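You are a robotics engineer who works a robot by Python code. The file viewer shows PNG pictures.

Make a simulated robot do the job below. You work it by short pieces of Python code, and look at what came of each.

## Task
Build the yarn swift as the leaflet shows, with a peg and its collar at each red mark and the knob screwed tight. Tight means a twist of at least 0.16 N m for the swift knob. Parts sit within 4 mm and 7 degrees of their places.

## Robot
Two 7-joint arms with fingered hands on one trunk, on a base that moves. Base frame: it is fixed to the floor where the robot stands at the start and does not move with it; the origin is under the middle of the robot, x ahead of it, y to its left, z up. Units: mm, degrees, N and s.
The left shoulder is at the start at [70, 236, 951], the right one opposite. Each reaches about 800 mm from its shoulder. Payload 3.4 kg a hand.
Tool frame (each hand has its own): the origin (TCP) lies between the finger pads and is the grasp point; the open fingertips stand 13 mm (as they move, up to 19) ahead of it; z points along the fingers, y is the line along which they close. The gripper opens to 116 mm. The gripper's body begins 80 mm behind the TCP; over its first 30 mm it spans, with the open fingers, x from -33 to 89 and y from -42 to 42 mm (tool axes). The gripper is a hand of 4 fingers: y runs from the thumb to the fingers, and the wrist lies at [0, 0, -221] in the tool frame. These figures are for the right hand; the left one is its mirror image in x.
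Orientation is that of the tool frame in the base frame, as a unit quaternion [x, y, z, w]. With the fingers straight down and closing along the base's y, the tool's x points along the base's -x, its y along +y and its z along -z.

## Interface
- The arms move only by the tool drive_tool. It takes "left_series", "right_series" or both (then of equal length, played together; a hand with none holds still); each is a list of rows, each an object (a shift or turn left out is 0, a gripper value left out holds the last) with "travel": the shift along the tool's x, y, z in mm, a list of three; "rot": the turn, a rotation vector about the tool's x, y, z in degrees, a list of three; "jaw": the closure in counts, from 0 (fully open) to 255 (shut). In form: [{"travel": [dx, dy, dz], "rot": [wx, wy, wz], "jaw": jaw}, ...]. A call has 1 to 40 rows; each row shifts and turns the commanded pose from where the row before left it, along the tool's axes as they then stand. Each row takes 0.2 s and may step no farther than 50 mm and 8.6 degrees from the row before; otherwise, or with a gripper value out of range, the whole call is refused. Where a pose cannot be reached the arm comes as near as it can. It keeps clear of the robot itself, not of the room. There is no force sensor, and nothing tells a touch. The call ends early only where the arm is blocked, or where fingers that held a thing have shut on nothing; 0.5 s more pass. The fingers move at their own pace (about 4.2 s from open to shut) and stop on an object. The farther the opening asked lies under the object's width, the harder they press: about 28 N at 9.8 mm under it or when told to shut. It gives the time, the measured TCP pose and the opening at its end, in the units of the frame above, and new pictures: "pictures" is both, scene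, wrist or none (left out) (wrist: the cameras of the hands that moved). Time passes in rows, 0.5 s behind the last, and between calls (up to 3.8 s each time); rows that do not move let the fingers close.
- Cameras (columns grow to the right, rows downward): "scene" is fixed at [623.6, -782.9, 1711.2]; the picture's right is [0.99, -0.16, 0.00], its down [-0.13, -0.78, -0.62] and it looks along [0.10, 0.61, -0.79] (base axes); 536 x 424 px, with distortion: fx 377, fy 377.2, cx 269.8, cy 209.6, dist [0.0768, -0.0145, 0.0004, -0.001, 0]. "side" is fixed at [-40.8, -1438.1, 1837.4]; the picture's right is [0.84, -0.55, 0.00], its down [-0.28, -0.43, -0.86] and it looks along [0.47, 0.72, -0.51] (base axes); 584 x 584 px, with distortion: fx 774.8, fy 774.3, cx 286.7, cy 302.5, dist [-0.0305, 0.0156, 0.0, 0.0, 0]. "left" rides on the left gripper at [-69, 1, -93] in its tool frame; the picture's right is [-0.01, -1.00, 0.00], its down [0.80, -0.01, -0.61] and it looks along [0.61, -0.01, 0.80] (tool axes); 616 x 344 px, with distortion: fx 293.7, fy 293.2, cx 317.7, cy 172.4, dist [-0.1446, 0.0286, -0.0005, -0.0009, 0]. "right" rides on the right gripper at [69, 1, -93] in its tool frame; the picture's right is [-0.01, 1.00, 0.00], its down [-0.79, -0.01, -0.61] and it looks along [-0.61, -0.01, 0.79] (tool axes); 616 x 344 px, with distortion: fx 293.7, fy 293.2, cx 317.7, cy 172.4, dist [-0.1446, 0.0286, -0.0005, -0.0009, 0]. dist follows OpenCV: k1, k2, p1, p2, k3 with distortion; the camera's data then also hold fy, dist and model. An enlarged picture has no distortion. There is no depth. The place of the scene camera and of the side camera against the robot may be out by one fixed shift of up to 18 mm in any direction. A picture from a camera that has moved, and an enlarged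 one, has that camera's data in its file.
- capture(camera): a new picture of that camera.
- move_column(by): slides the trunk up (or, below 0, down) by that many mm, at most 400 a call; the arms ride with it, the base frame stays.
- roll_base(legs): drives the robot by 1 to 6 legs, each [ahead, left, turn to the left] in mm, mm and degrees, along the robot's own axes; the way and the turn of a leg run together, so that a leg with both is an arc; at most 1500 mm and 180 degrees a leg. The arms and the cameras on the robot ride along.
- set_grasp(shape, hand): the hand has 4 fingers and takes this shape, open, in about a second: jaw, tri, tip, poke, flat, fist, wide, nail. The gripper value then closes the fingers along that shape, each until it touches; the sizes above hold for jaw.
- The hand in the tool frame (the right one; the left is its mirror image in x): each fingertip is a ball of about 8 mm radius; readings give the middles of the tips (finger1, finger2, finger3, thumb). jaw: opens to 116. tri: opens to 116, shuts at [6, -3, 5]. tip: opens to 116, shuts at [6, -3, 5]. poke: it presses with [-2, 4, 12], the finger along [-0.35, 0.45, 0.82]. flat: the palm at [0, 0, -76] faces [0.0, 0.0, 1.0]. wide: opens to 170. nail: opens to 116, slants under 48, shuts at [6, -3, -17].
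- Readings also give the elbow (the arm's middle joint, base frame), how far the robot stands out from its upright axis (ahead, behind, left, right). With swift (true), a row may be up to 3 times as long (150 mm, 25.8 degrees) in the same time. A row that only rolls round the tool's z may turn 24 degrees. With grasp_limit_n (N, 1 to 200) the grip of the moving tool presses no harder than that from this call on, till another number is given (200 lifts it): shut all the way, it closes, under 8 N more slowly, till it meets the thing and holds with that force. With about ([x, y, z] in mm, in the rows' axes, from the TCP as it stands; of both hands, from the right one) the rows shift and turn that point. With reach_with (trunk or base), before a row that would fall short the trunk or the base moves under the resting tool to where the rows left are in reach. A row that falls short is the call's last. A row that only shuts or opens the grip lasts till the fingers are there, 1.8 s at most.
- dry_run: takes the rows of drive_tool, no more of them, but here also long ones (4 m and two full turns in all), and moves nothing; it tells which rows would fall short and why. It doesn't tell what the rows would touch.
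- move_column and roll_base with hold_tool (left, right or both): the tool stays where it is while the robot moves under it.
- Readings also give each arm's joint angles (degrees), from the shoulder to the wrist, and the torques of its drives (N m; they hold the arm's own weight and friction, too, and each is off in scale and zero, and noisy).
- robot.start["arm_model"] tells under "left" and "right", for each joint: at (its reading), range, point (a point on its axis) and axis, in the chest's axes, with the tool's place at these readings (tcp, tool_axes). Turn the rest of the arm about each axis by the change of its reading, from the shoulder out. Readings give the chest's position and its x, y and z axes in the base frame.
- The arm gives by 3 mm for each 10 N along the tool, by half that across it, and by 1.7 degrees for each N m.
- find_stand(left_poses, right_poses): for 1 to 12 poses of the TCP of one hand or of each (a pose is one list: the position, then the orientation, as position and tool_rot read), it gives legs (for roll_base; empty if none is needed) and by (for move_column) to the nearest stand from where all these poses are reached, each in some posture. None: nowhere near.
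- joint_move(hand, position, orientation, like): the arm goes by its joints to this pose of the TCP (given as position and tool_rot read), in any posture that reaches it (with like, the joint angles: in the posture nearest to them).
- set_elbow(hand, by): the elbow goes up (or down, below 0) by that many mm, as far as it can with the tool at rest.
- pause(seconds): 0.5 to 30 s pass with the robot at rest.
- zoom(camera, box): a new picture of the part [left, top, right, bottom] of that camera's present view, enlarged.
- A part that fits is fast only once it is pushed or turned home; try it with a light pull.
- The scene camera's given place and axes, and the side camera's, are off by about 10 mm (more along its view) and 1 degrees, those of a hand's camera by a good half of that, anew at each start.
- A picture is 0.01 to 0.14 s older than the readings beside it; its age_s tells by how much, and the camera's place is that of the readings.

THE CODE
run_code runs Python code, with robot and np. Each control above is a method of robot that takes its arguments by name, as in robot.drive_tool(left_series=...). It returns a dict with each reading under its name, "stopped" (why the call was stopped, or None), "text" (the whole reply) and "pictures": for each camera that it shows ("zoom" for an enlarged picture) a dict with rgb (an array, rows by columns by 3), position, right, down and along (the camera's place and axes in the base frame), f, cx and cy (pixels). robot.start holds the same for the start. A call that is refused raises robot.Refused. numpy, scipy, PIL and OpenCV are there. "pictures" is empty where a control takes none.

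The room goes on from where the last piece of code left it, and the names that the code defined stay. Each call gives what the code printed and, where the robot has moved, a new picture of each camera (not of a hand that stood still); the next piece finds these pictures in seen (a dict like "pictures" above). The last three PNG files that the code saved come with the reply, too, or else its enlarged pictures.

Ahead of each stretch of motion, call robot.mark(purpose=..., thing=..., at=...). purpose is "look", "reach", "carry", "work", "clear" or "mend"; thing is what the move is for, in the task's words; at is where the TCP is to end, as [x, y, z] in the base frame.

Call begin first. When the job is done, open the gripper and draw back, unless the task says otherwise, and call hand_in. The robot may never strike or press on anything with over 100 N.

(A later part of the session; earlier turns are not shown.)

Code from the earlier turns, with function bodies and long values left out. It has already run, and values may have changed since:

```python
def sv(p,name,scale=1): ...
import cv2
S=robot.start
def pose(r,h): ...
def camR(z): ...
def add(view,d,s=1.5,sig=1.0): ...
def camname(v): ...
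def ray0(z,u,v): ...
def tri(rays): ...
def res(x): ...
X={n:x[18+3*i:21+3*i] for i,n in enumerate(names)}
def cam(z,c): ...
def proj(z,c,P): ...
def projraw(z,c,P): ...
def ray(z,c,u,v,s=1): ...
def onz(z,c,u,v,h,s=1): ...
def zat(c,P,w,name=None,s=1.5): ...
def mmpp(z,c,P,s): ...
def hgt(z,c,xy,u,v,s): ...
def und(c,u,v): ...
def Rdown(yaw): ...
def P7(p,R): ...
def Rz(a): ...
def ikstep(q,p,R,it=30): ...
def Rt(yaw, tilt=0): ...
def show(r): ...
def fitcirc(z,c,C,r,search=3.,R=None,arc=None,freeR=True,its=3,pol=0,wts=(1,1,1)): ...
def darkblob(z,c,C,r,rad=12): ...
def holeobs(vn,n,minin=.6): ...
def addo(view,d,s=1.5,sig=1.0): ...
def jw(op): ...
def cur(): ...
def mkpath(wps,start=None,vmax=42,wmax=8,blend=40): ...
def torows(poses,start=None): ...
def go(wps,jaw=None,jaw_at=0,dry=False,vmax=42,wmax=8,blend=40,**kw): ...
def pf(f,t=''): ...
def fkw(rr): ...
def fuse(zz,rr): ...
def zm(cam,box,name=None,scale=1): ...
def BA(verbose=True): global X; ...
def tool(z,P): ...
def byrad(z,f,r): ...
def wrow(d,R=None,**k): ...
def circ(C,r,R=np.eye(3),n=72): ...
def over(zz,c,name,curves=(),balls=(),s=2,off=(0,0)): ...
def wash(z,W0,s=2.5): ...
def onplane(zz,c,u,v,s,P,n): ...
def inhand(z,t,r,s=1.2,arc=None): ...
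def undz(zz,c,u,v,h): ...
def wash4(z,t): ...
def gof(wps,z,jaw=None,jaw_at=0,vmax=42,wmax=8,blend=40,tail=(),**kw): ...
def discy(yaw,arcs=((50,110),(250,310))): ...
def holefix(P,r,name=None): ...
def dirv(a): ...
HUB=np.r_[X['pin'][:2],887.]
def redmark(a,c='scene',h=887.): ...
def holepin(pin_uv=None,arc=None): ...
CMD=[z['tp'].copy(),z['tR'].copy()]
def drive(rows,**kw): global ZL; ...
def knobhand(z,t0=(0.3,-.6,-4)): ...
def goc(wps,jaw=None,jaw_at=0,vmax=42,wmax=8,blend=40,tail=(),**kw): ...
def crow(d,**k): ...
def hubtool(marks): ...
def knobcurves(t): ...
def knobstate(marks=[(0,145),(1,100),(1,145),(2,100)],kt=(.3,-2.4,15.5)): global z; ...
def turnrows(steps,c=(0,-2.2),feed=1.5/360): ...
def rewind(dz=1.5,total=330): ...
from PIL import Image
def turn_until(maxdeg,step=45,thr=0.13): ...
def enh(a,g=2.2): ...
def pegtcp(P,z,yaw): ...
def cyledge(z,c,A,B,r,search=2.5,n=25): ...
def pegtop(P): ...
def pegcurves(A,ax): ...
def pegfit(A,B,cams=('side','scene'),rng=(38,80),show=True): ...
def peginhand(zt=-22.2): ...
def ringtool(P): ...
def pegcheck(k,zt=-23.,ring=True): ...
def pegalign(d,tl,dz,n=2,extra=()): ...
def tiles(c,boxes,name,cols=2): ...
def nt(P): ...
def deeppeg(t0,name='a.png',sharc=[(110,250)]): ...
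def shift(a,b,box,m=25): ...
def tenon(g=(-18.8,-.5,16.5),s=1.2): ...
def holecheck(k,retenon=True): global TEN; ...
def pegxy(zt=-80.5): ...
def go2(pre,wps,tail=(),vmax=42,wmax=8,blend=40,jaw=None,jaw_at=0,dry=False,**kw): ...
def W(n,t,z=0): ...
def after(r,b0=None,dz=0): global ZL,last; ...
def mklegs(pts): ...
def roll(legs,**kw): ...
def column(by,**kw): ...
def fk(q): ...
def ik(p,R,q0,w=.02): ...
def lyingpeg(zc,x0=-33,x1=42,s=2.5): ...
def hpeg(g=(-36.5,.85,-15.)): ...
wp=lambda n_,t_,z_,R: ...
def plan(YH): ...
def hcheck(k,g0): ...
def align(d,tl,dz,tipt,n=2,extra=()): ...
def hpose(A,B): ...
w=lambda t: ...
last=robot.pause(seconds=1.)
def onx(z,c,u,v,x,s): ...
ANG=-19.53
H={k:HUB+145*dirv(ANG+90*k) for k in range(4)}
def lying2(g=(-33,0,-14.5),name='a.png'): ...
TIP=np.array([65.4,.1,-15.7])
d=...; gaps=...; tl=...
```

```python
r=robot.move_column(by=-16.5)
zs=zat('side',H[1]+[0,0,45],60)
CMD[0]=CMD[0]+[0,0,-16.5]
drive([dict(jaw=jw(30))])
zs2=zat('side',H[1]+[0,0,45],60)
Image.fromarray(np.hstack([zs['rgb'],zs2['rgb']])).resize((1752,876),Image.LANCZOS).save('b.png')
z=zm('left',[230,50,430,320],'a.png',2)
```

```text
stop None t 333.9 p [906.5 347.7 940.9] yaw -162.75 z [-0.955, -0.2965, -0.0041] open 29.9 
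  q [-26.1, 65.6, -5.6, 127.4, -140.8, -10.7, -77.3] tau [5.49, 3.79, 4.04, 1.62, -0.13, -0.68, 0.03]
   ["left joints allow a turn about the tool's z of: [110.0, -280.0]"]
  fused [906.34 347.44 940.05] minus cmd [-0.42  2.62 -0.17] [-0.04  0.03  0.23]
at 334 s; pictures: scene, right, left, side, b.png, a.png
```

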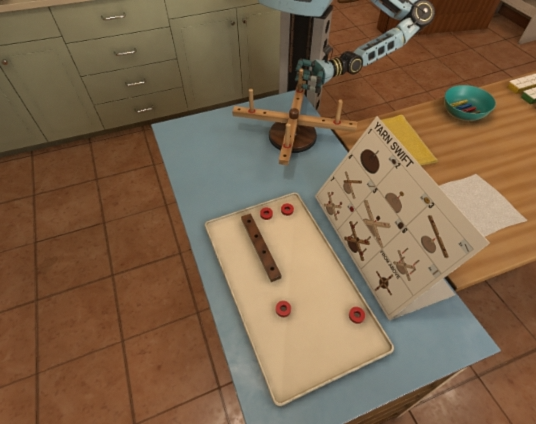

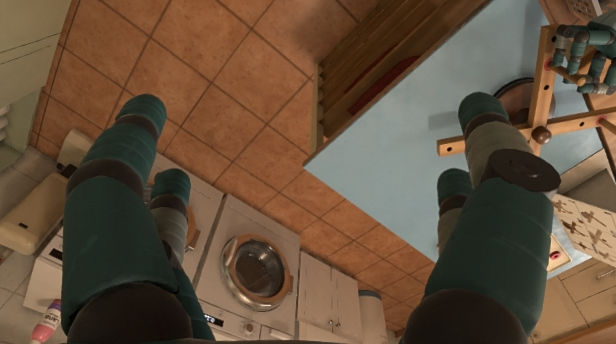

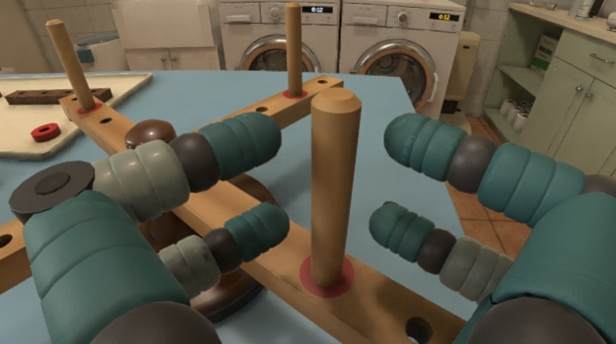

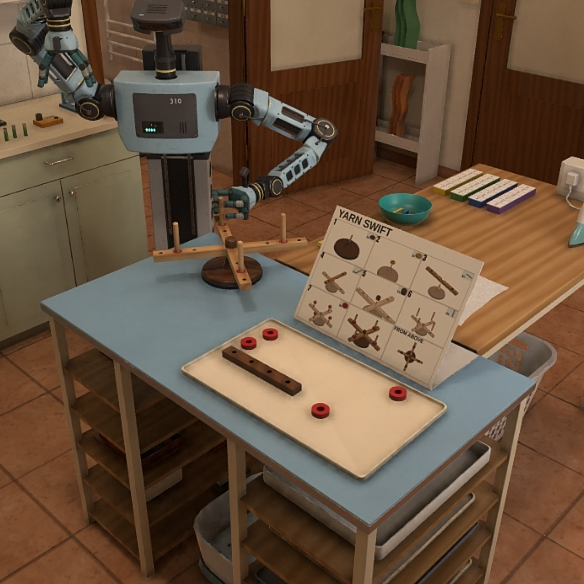

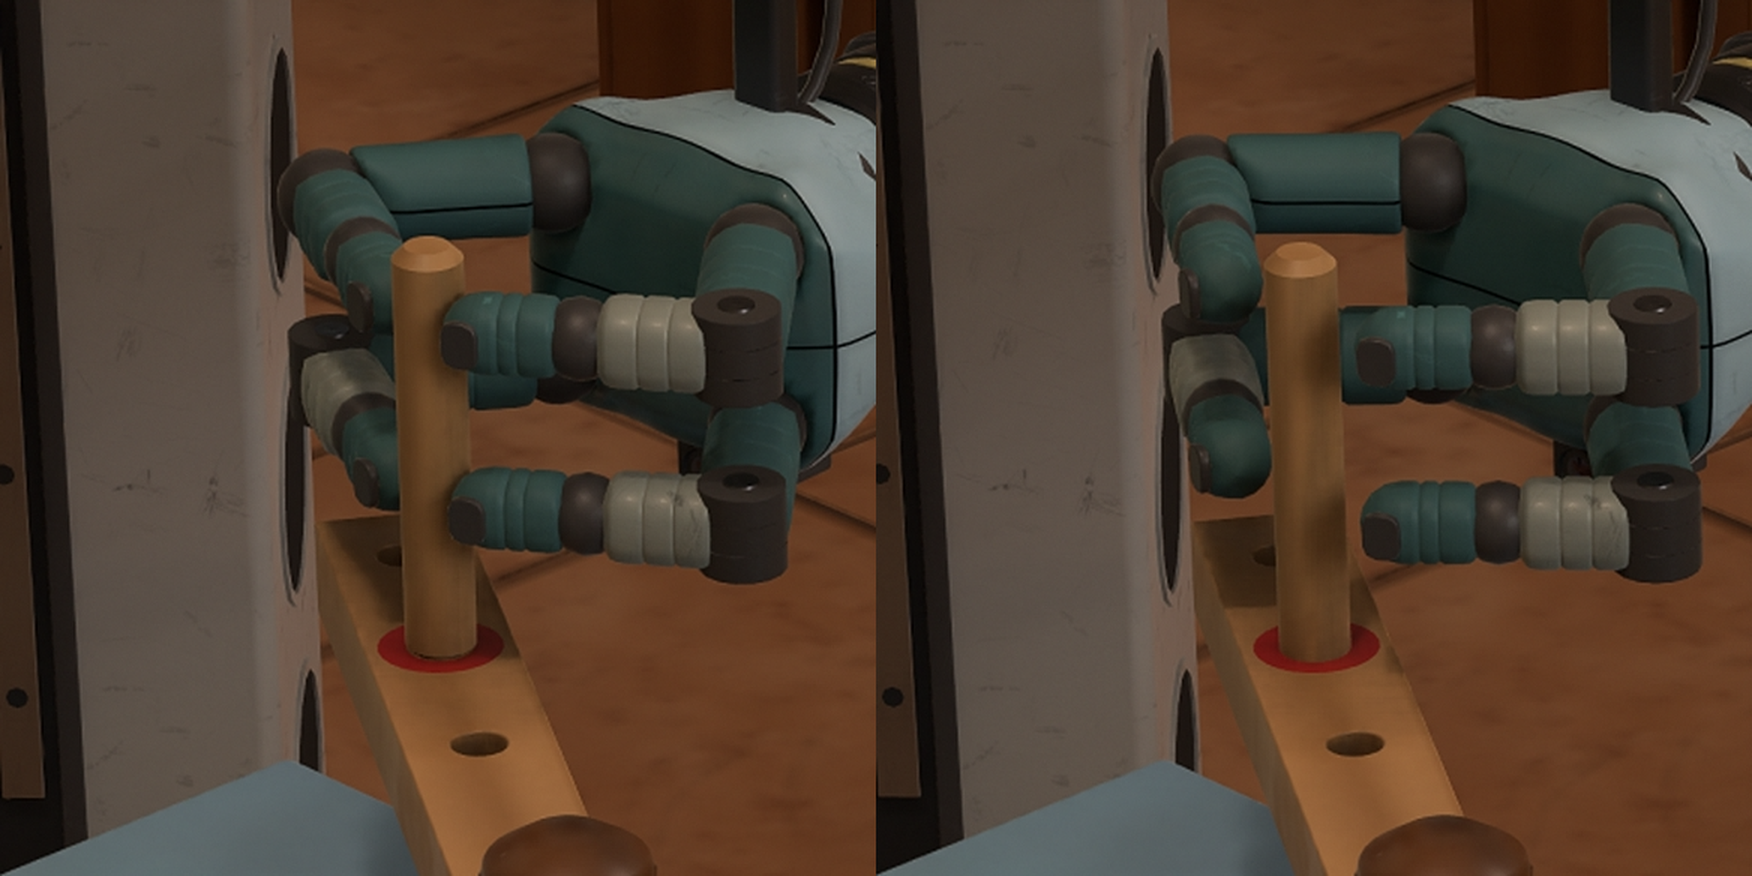

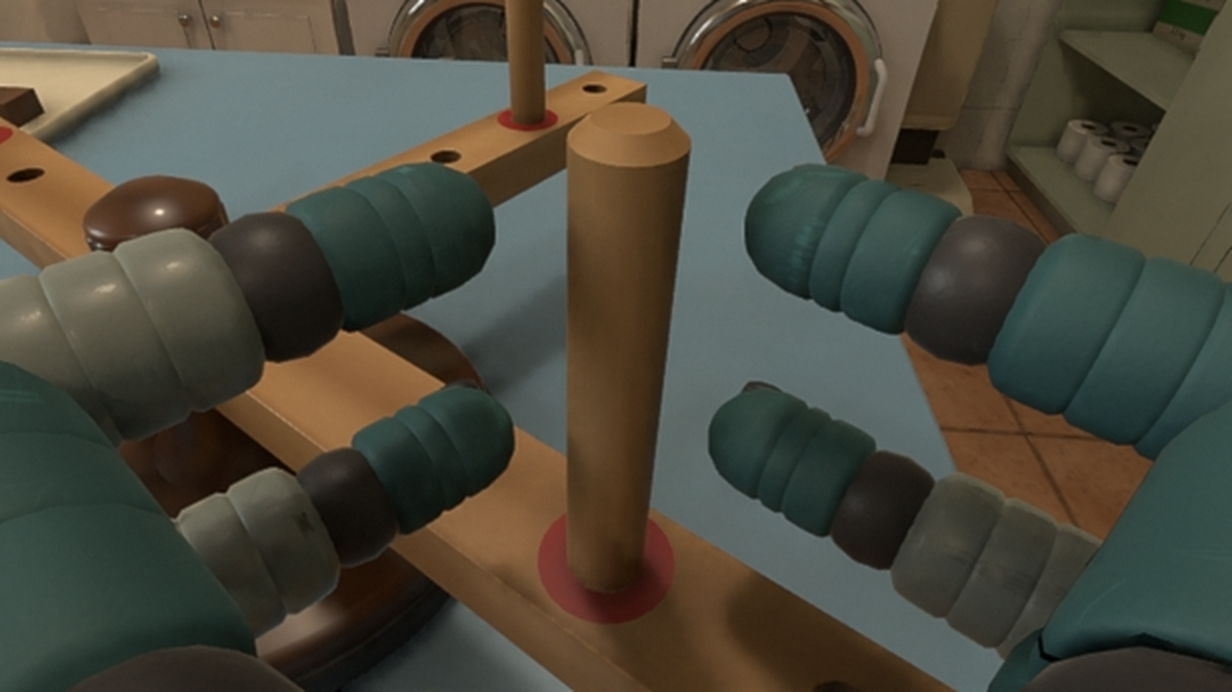

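```python
zl=zm('side',[40,330,294,584],'a.png',2)
zrr=zm('right',[0,0,616,344],'b.png',2)
s0=S['pictures']['scene']
K=np.array([[s0['f'],0,s0['cx']],[0,s0['fy'],s0['cy']],[0,0,1]]);K2=K.copy();K2[1,1]=s0['f']
u0=dict(s0);u0['rgb']=cv2.undistort(s0['rgb'],K,np.array(s0['dist']),None,K2)
def rsq(a,b,r,z,c=(0,0),h=0):
    pts=[]
    for k,(sx,sy) in enumerate(((1,1),(-1,1),(-1,-1),(1,-1))):
        for t in np.linspace(0,90,10): pts.append(np.r_[sx*(a-r),sy*(b-r),0]+r*dirv(90*k+t))
    pts.append(pts[0]);return np.array(pts)@Rz(h).T+np.r_[c,z]
over(u0,'scene','c.png',[rsq(210,210,90,z_) for z_ in(30,190)],s=3)
Image.open('c.png').crop((0,650,600,1200)).resize((1200,1100)).save('c.png')
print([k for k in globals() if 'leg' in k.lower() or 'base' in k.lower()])
```

```text
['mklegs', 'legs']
at 334 s; pictures: a.png, b.png, c.png
```

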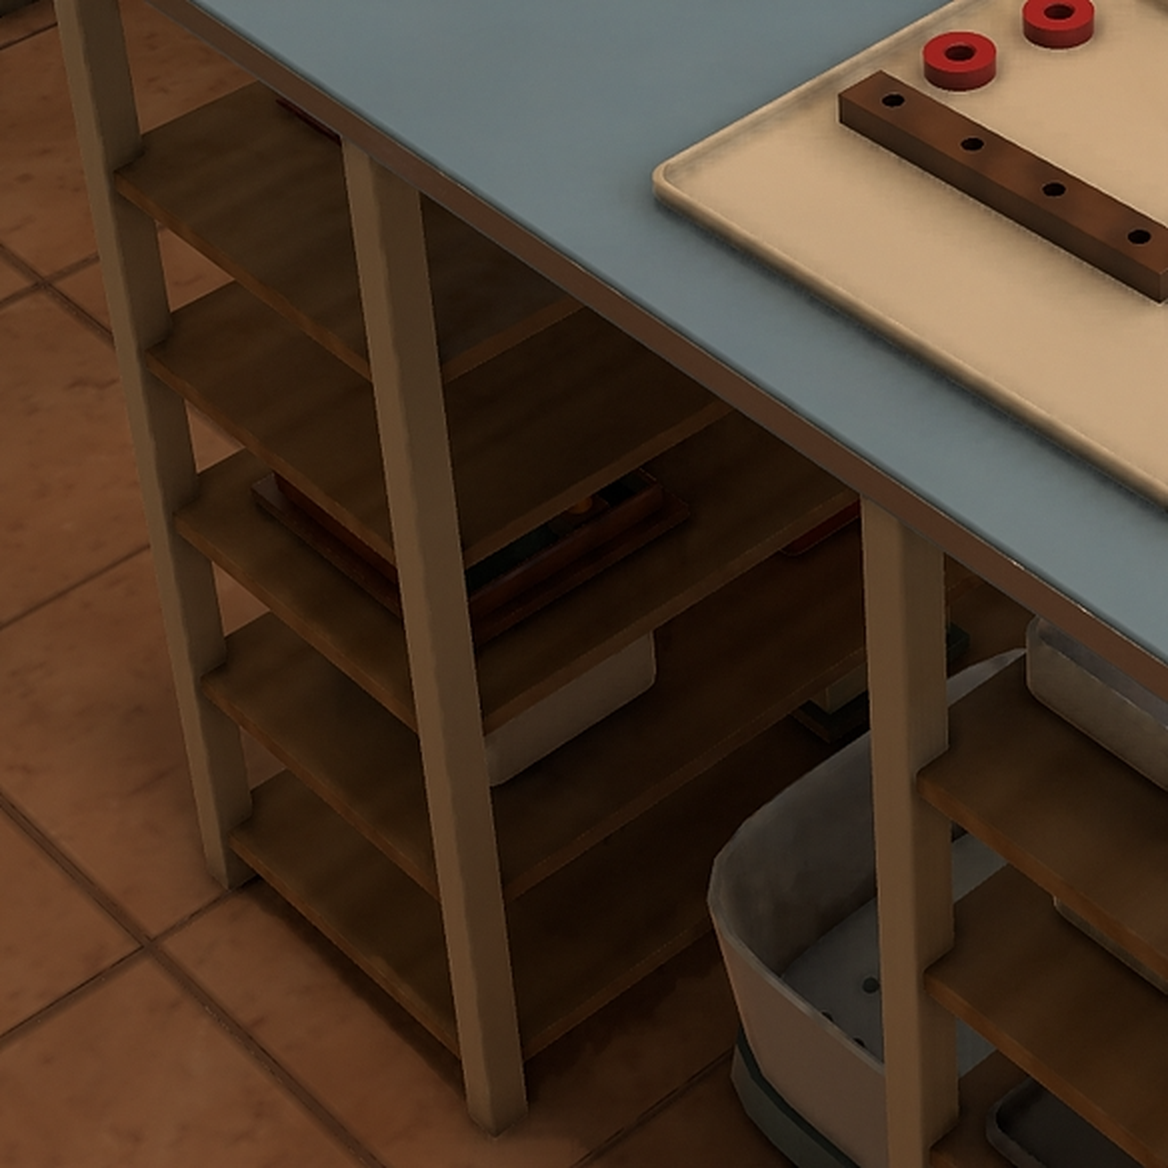

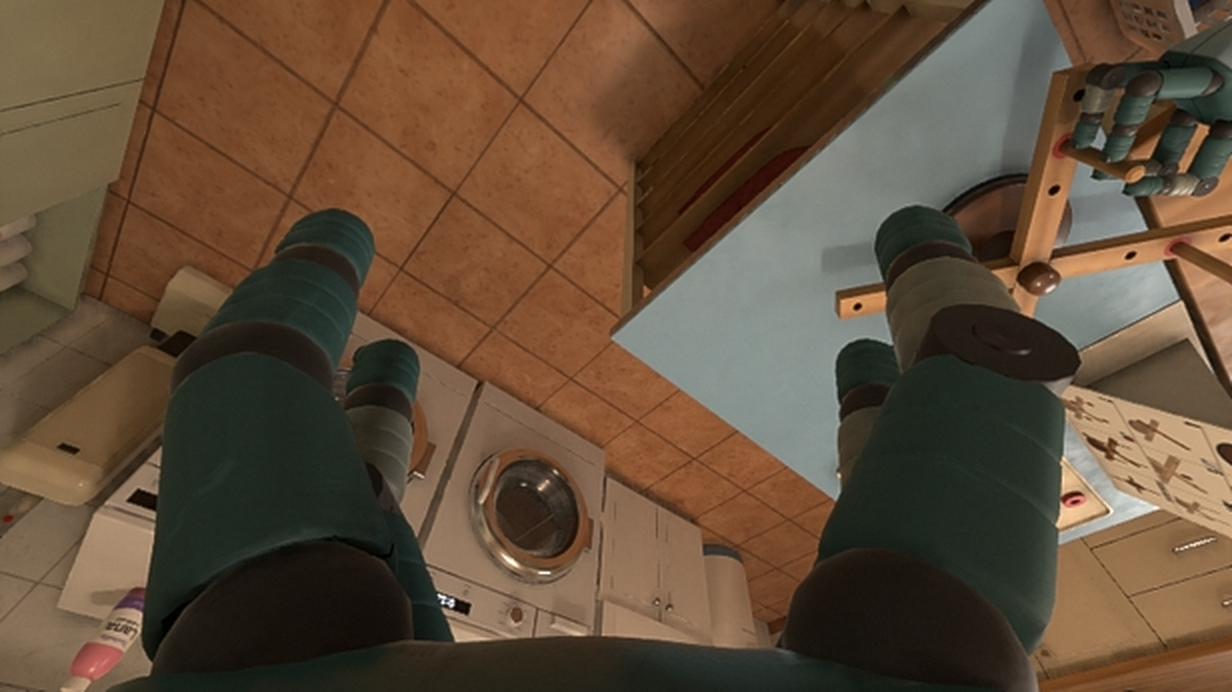

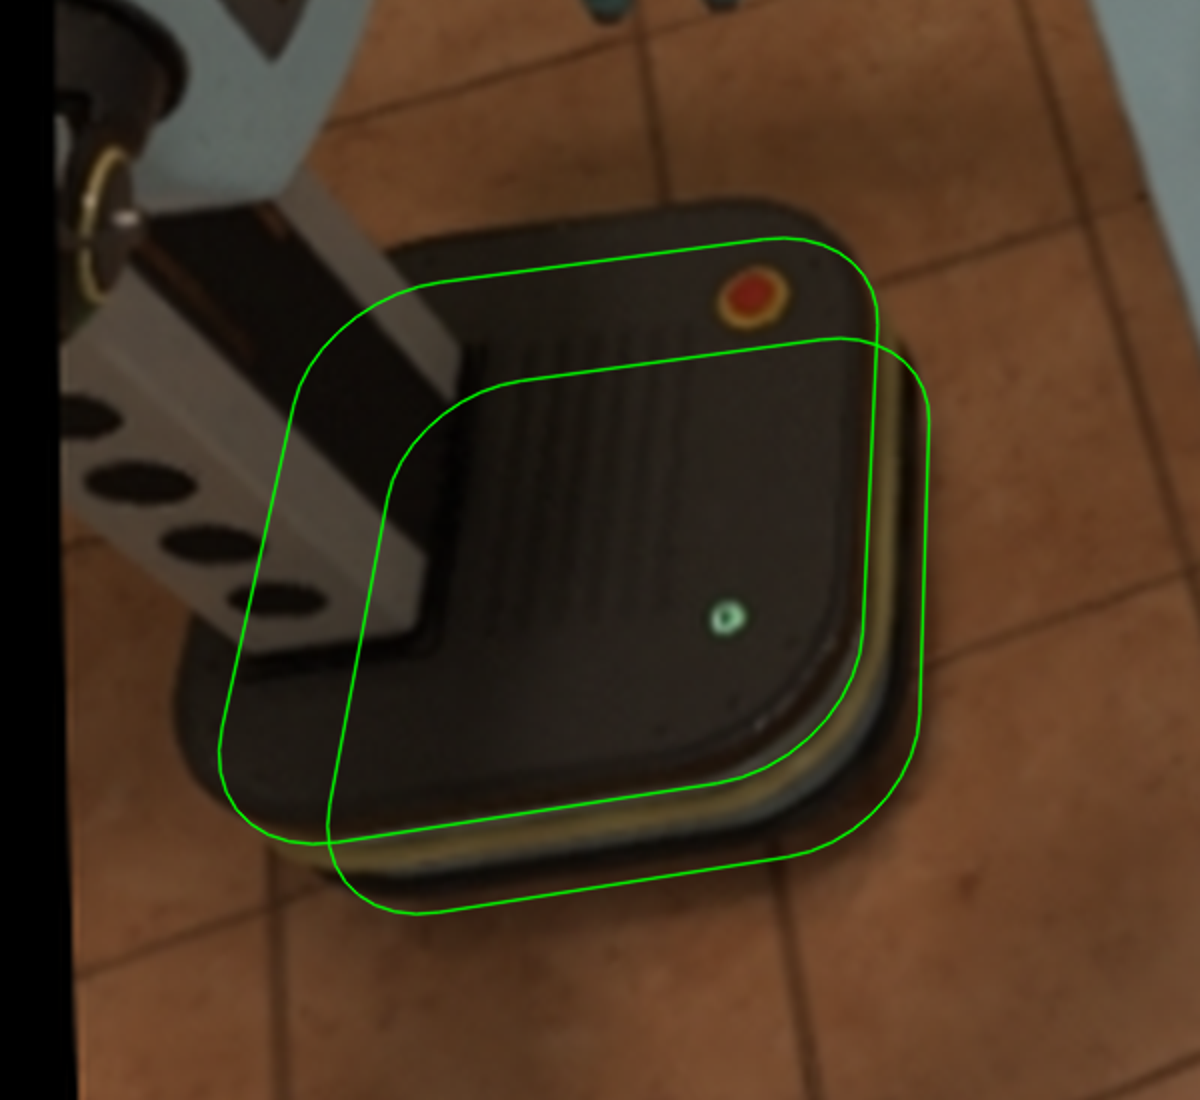

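```python
for c in ['scene','side','left']:
    p=robot.capture(camera=c)['pictures'][c]
    sv(p,c+'.png',2 if c!='side' else 1.6)
print(nt(np.array(last['left_position'])), nt(np.array(last['left_elbow'])), nt(np.array(last['right_position'])))
```

```text
[961. 138. 941.] [1474.  215. 1015.] [ 745.  489. 1277.]
at 334 s; pictures: scene.png, side.png, left.png
```

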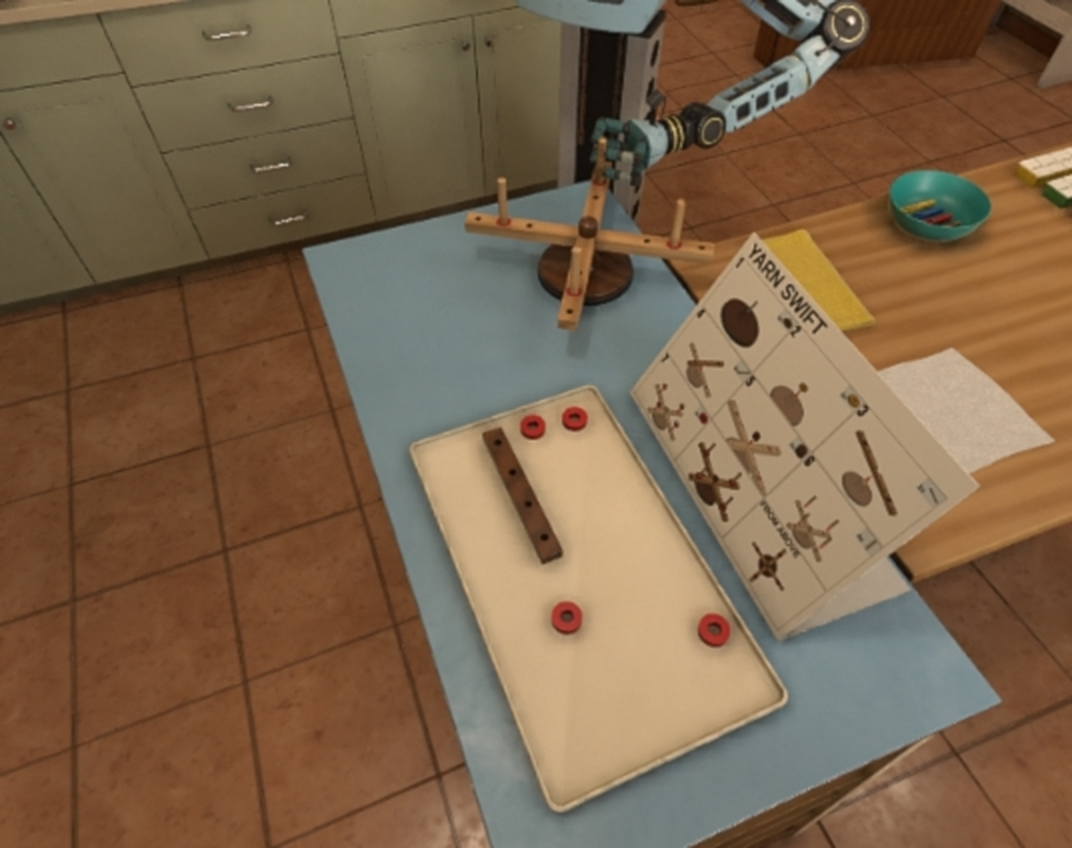

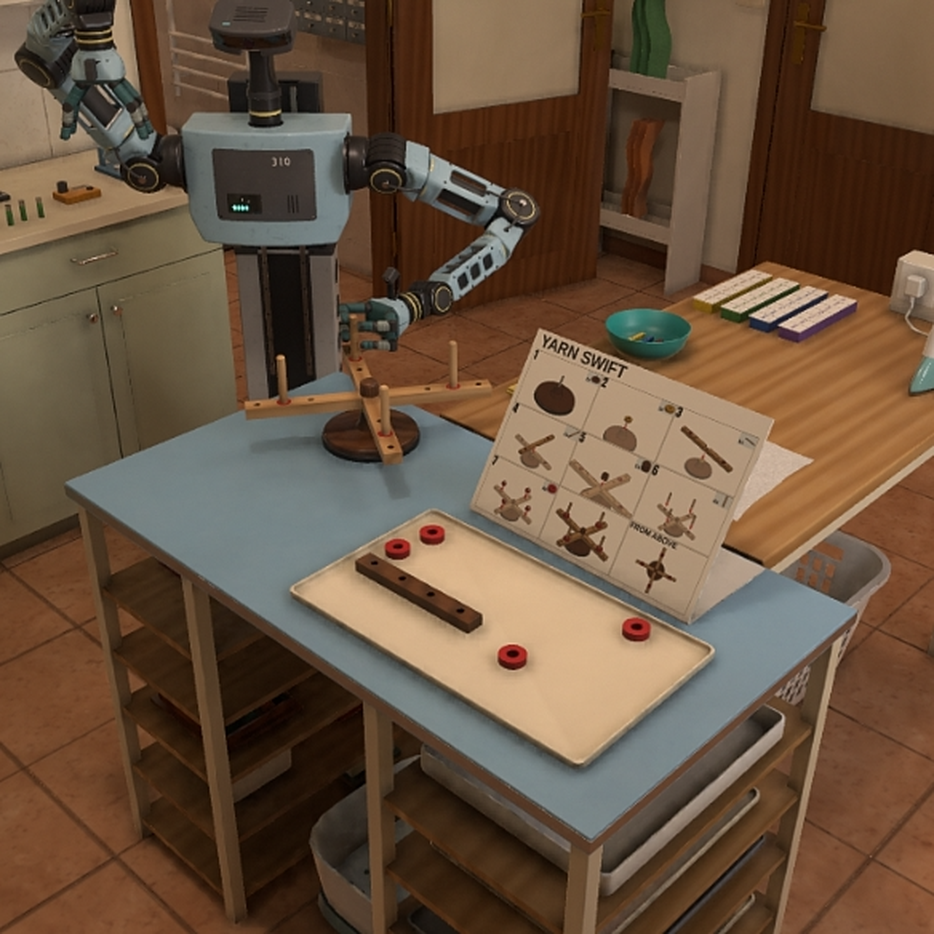

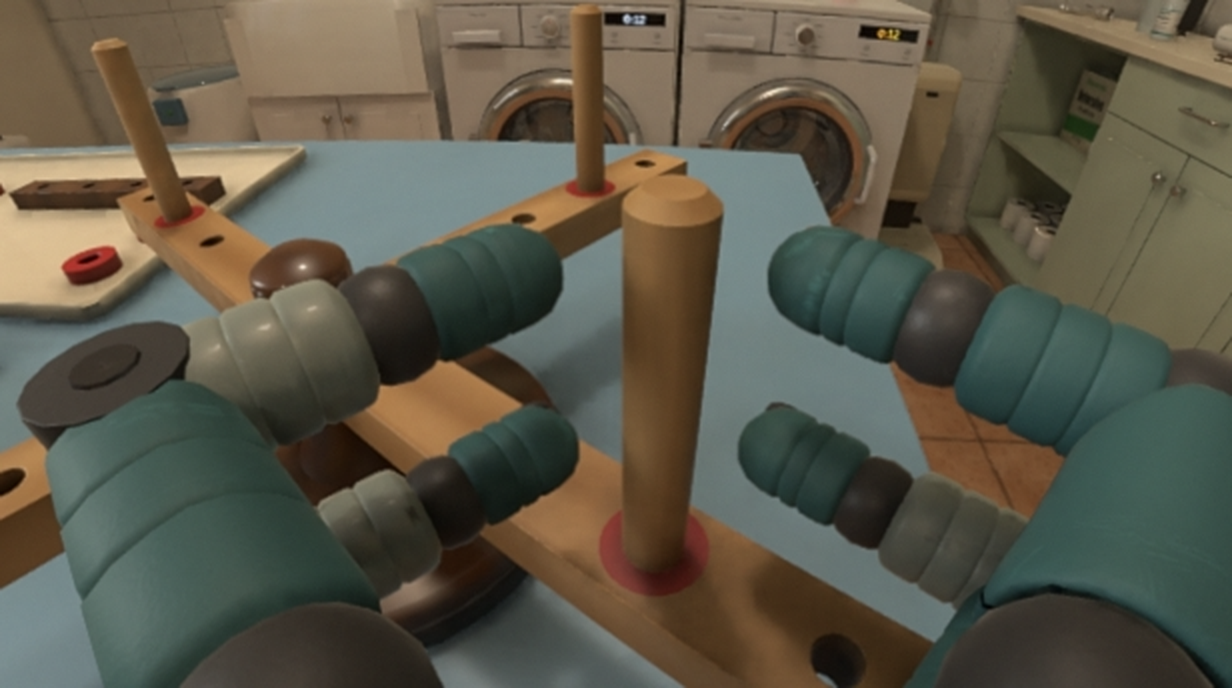

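```python
z=zm('side',[295,285,395,385],'a.png',2)
z=zm('side',[370,290,460,380],'b.png',2)
```

```text
at 334 s; pictures: a.png, b.png
```

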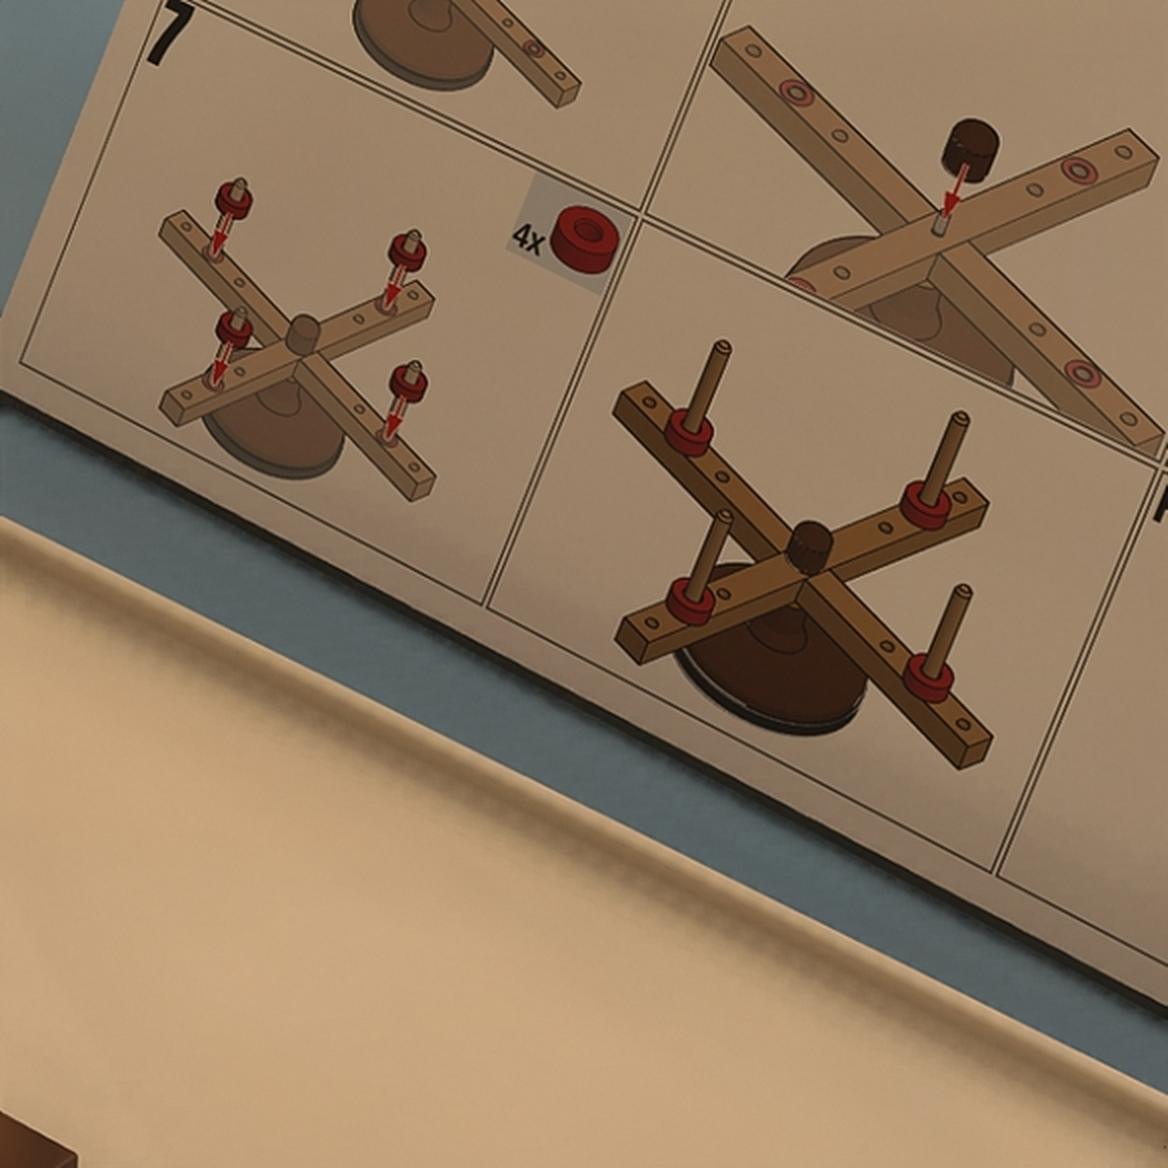

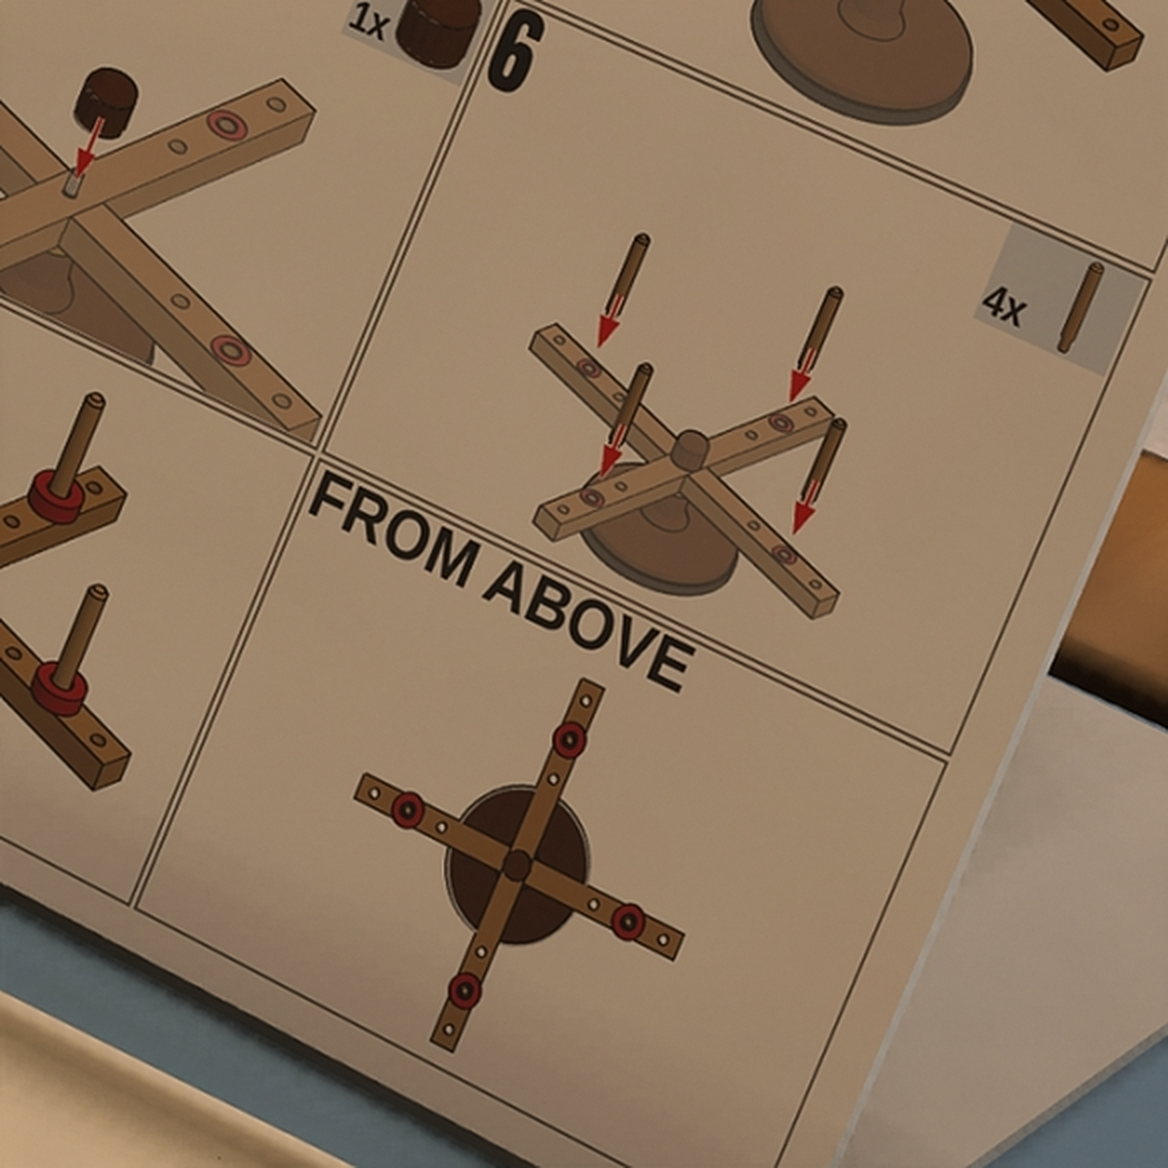

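```python
zl=zm('side',[130,420,294,584],'a.png',2)
print(robot.start['arm_model']['left'])
```

```text
{'at': [130.43, 0.41, -111.47, 29.91, -51.73, 115.09, -59.63], 'range': [[-66.0, 170.0], [-23.0, 147.0], [-147.0, 147.0], [2.0, 144.0], [-164.0, 164.0], [-115.0, 115.0], [-172.0, 172.0]], 'point': [[67.5, 169.8, 0.2], [67.5, 236.7, 0.1], [129.8, 237.3, 53.5], [282.2, 212.1, 170.2], [362.7, 190.9, 227.8], [523.6, 96.5, 316.1], [523.8, 96.4, 261.1]], 'axis': [[0.0, -1.0, 0.0007], [-0.6505, 0.0005, 0.7595], [-0.7595, -0.0075, -0.6505], [0.6034, 0.3655, -0.7087], [-0.7795, 0.4576, -0.4277], [0.5056, 0.8628, 0.0015], [-0.0042, 0.0007, 1.0]], 'slides': [False, False, False, False, False, False, False], 'tcp': [524.5, 96.3, 94.7], 'tool_axes': [[-1.0, 0.0, -0.0042], [0.0, 1.0, -0.0007], [0.0042, -0.0007, -1.0]]}
at 334 s; pictures: a.png
```

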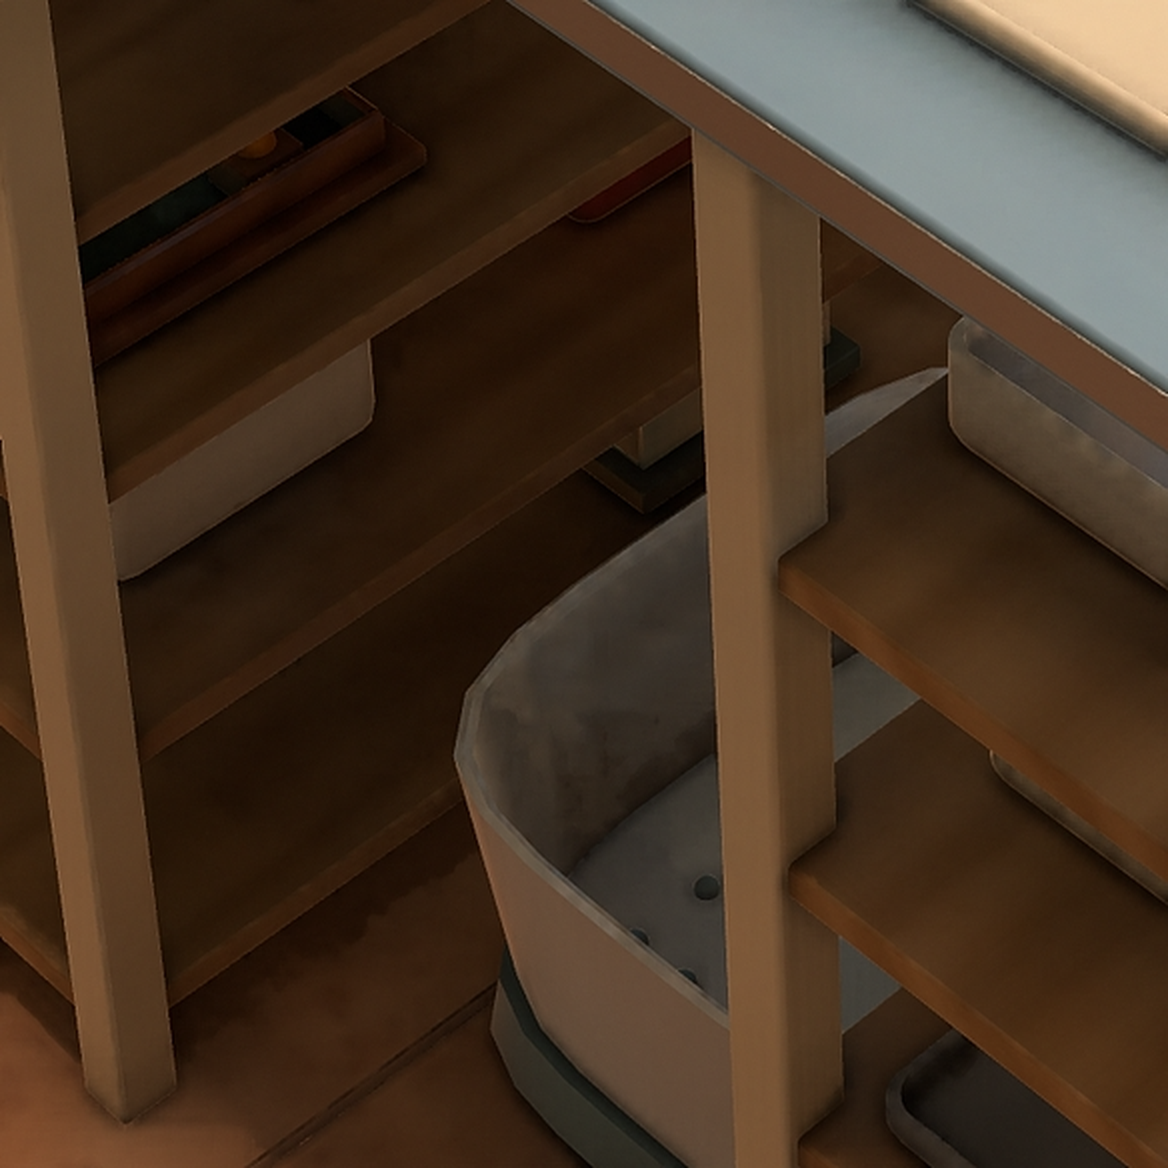

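```python
for nm,(u,v) in dict(legc=(124,1122),legl=(85,1090),legr=(177,1086),bk1=(492,1030),bk2=(515,1085),bk3=(560,1130),bk4=(610,1166)).items():
    print(nm,nt(onz(zl,'side',u,v,0,2)))
for h in (200,250,300):
    print(h,[nt(onz(zl,'side',u,v,h,2))[:2] for u,v in [(705,495),(540,610),(470,690),(456,760),(500,835),(728,1030)]])
for nm,(u,v) in dict(a=(693,130),b=(755,170)).items(): print(nm,nt(onz(zl,'side',u,v,770,2)))
for k in ['C1','C2','C3','C4']: print(k,X[k],nt(X[k]))
for k in range(4): print(k,H[k],nt(H[k]))
```

```text
legc [461. -60.   0.]
legl [459. -36.   0.]
legr [487. -61.   0.]
bk1 [ 596. -132.    0.]
bk2 [ 584. -160.    0.]
bk3 [ 582. -191.    0.]
bk4 [ 584. -219.    0.]
200 [array([ 733., -122.]), array([ 643., -123.]), array([ 595., -136.]), array([ 568., -160.]), array([ 555., -201.]), array([ 553., -333.])]
250 [array([ 700., -162.]), array([ 612., -162.]), array([ 566., -174.]), array([ 539., -198.]), array([ 527., -238.]), array([ 525., -365.])]
300 [array([ 666., -201.]), array([ 582., -201.]), array([ 537., -213.]), array([ 511., -235.]), array([ 499., -274.]), array([ 497., -398.])]
a [ 450. -455.  770.]
b [ 451. -481.  770.]
C1 [ 728.41 -115.68  815.9 ] [ 685. -274.  816.]
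C2 [ 792.32 -110.65  815.89] [ 748. -284.  816.]
C3 [ 724.76 -414.73  815.9 ] [ 615. -565.  816.]
C4 [ 898.57 -457.57  815.9 ] [ 775. -646.  816.]
0 [1009.87  169.26  887.  ] [1022.  -59.  887.]
1 [921.69 354.39 887.  ] [977. 141. 887.]
2 [736.56 266.21 887.  ] [777.  96. 887.]
3 [824.74  81.08 887.  ] [ 822. -104.  887.]
at 334 s; pictures: none, as the robot has not moved
```

```python
zc=zat('scene',(X['C1']+X['C2'])/2,110,'a.png',2)
zd=zat('scene',X['C4'],100,'b.png',2)
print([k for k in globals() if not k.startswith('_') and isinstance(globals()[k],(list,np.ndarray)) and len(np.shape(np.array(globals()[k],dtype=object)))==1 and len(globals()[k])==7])
```

```text
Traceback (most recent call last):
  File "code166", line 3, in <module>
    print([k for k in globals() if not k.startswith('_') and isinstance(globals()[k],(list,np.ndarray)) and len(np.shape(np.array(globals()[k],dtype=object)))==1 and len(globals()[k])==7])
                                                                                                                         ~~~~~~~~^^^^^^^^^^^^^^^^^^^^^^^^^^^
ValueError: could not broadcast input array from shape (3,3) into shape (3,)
at 334 s; pictures: a.png, b.png
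```

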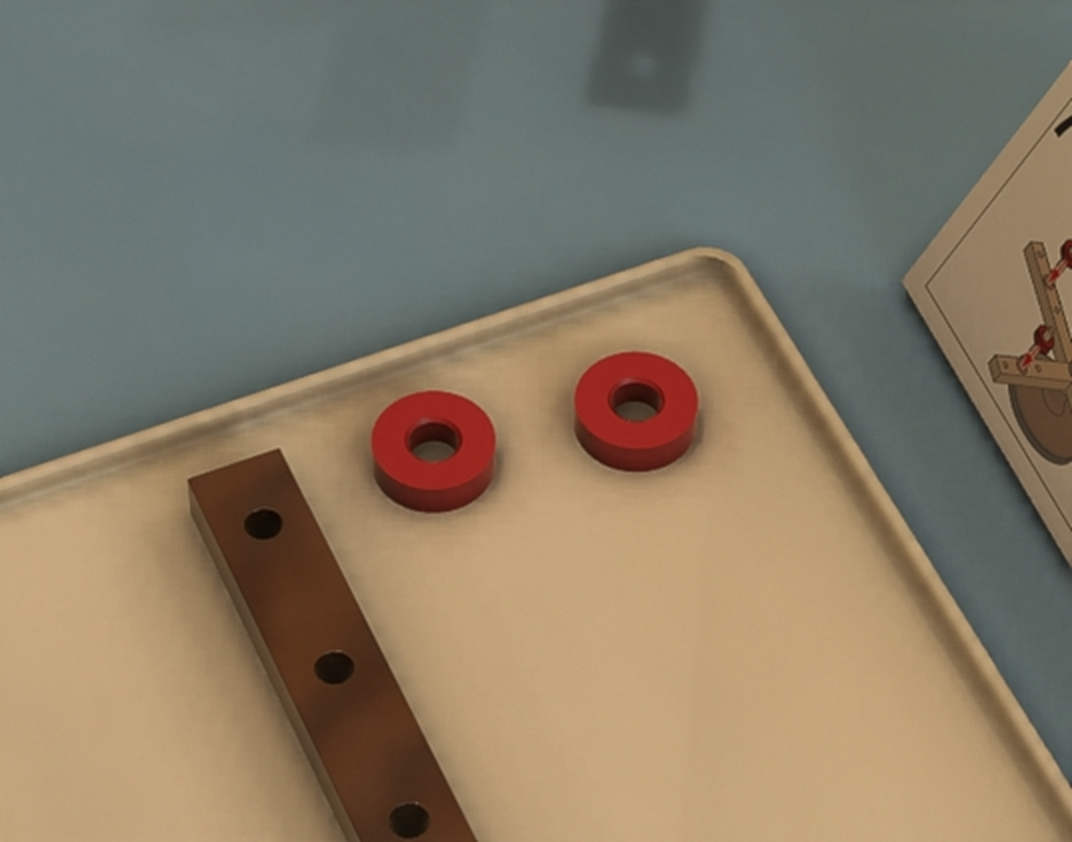

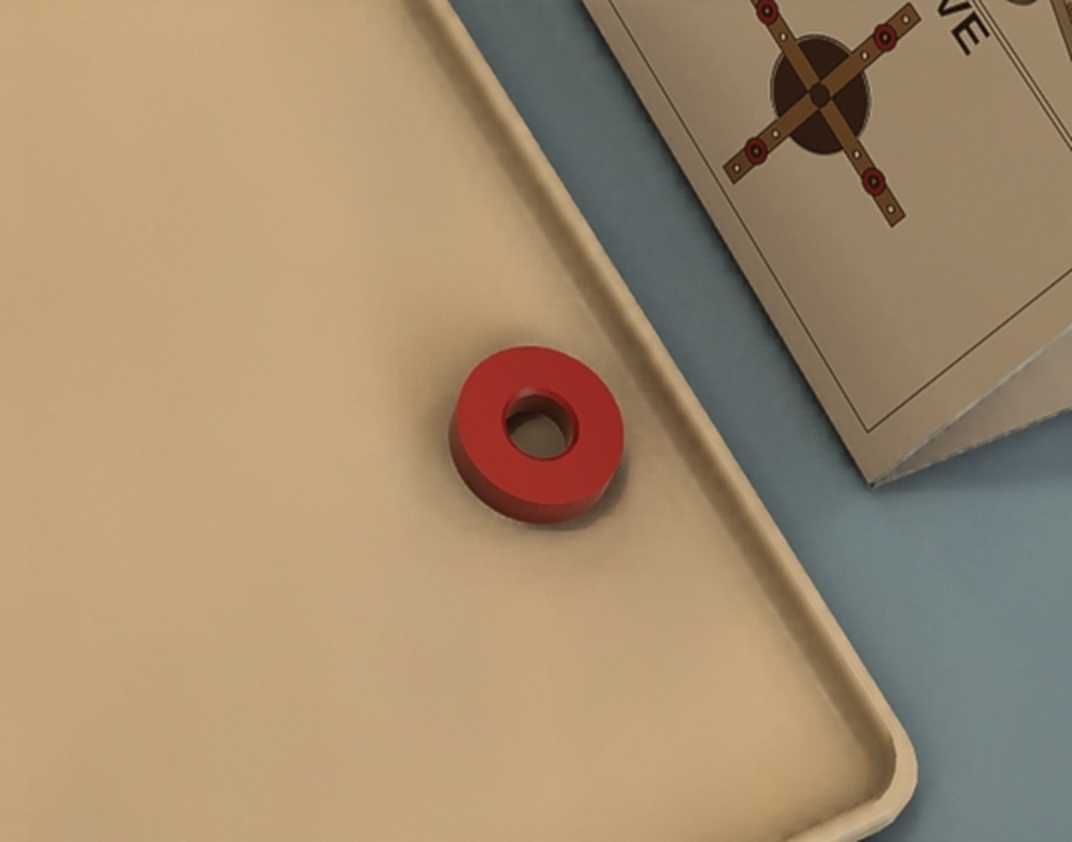

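```python
ta=dirv(104.3);na=dirv(14.3)
def rel(P,C): return np.round([(P-C)@na,(P-C)@ta],1)
f1=fitcirc(zc,'scene',X['C1'],19,3,arc=[(0,180)],freeR=False);f2=fitcirc(zc,'scene',X['C2'],19,3,arc=[(0,180)],freeR=False);f4=fitcirc(zd,'scene',X['C4'],19,3,arc=[(-30,150)],freeR=False)
print(f1['C'],f2['C'],f4['C'])
for nm,(u,v,h) in dict(rim1=(330,385,812.5),rim2=(560,305,812.5),hold1=(279,449,822.6),hold2=(470,830,822.6),farrim=(830,420,812.5)).items():
    P=onz(zc,'scene',u,v,h,2);print(nm,rel(P,f1['C']),rel(P,f2['C']))
print('C2 from C1',rel(f2['C'],f1['C']))
for nm,(u,v,h) in dict(rim=(640,345,812.5),rim2=(780,565,812.5),leaf=(874,486,800),leaf2=(700,195,800)).items():
    P=onz(zd,'scene',u,v,h,2);print(nm,rel(P,f4['C']))
fi=fitcirc(zd,'scene',f4['C'],9,1.);print('chamfer r',fi['r'],fi['inl'])
print('H3 arm end from C2',rel(HUB_:=np.r_[np.array(HUB)[:2],887]+210*dirv(ANG-90),X['C2']))
```

```text
[ 727.97 -116.17  815.9 ] [ 791.89 -110.64  815.89] [ 898.24 -457.68  815.9 ]
rim1 [-19.9  34.7] [-83.2  45.1]
rim2 [58.7 35.8] [-4.6 46.2]
hold1 [-46.   10.4] [-109.3   20.8]
hold2 [ -46.3 -135.4] [-109.6 -125. ]
farrim [115.9 -38.9] [ 52.6 -28.5]
C2 from C1 [ 63.3 -10.4]
rim [33.   8.3]
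rim2 [ 33.6 -49.1]
leaf [ 69.3 -39. ]
leaf2 [72.4 39.2]
chamfer r 8.834841400046205 0.9444444444444444
H3 arm end from C2 [ 42.6 123.8]
at 334 s; pictures: none, as the robot has not moved
```

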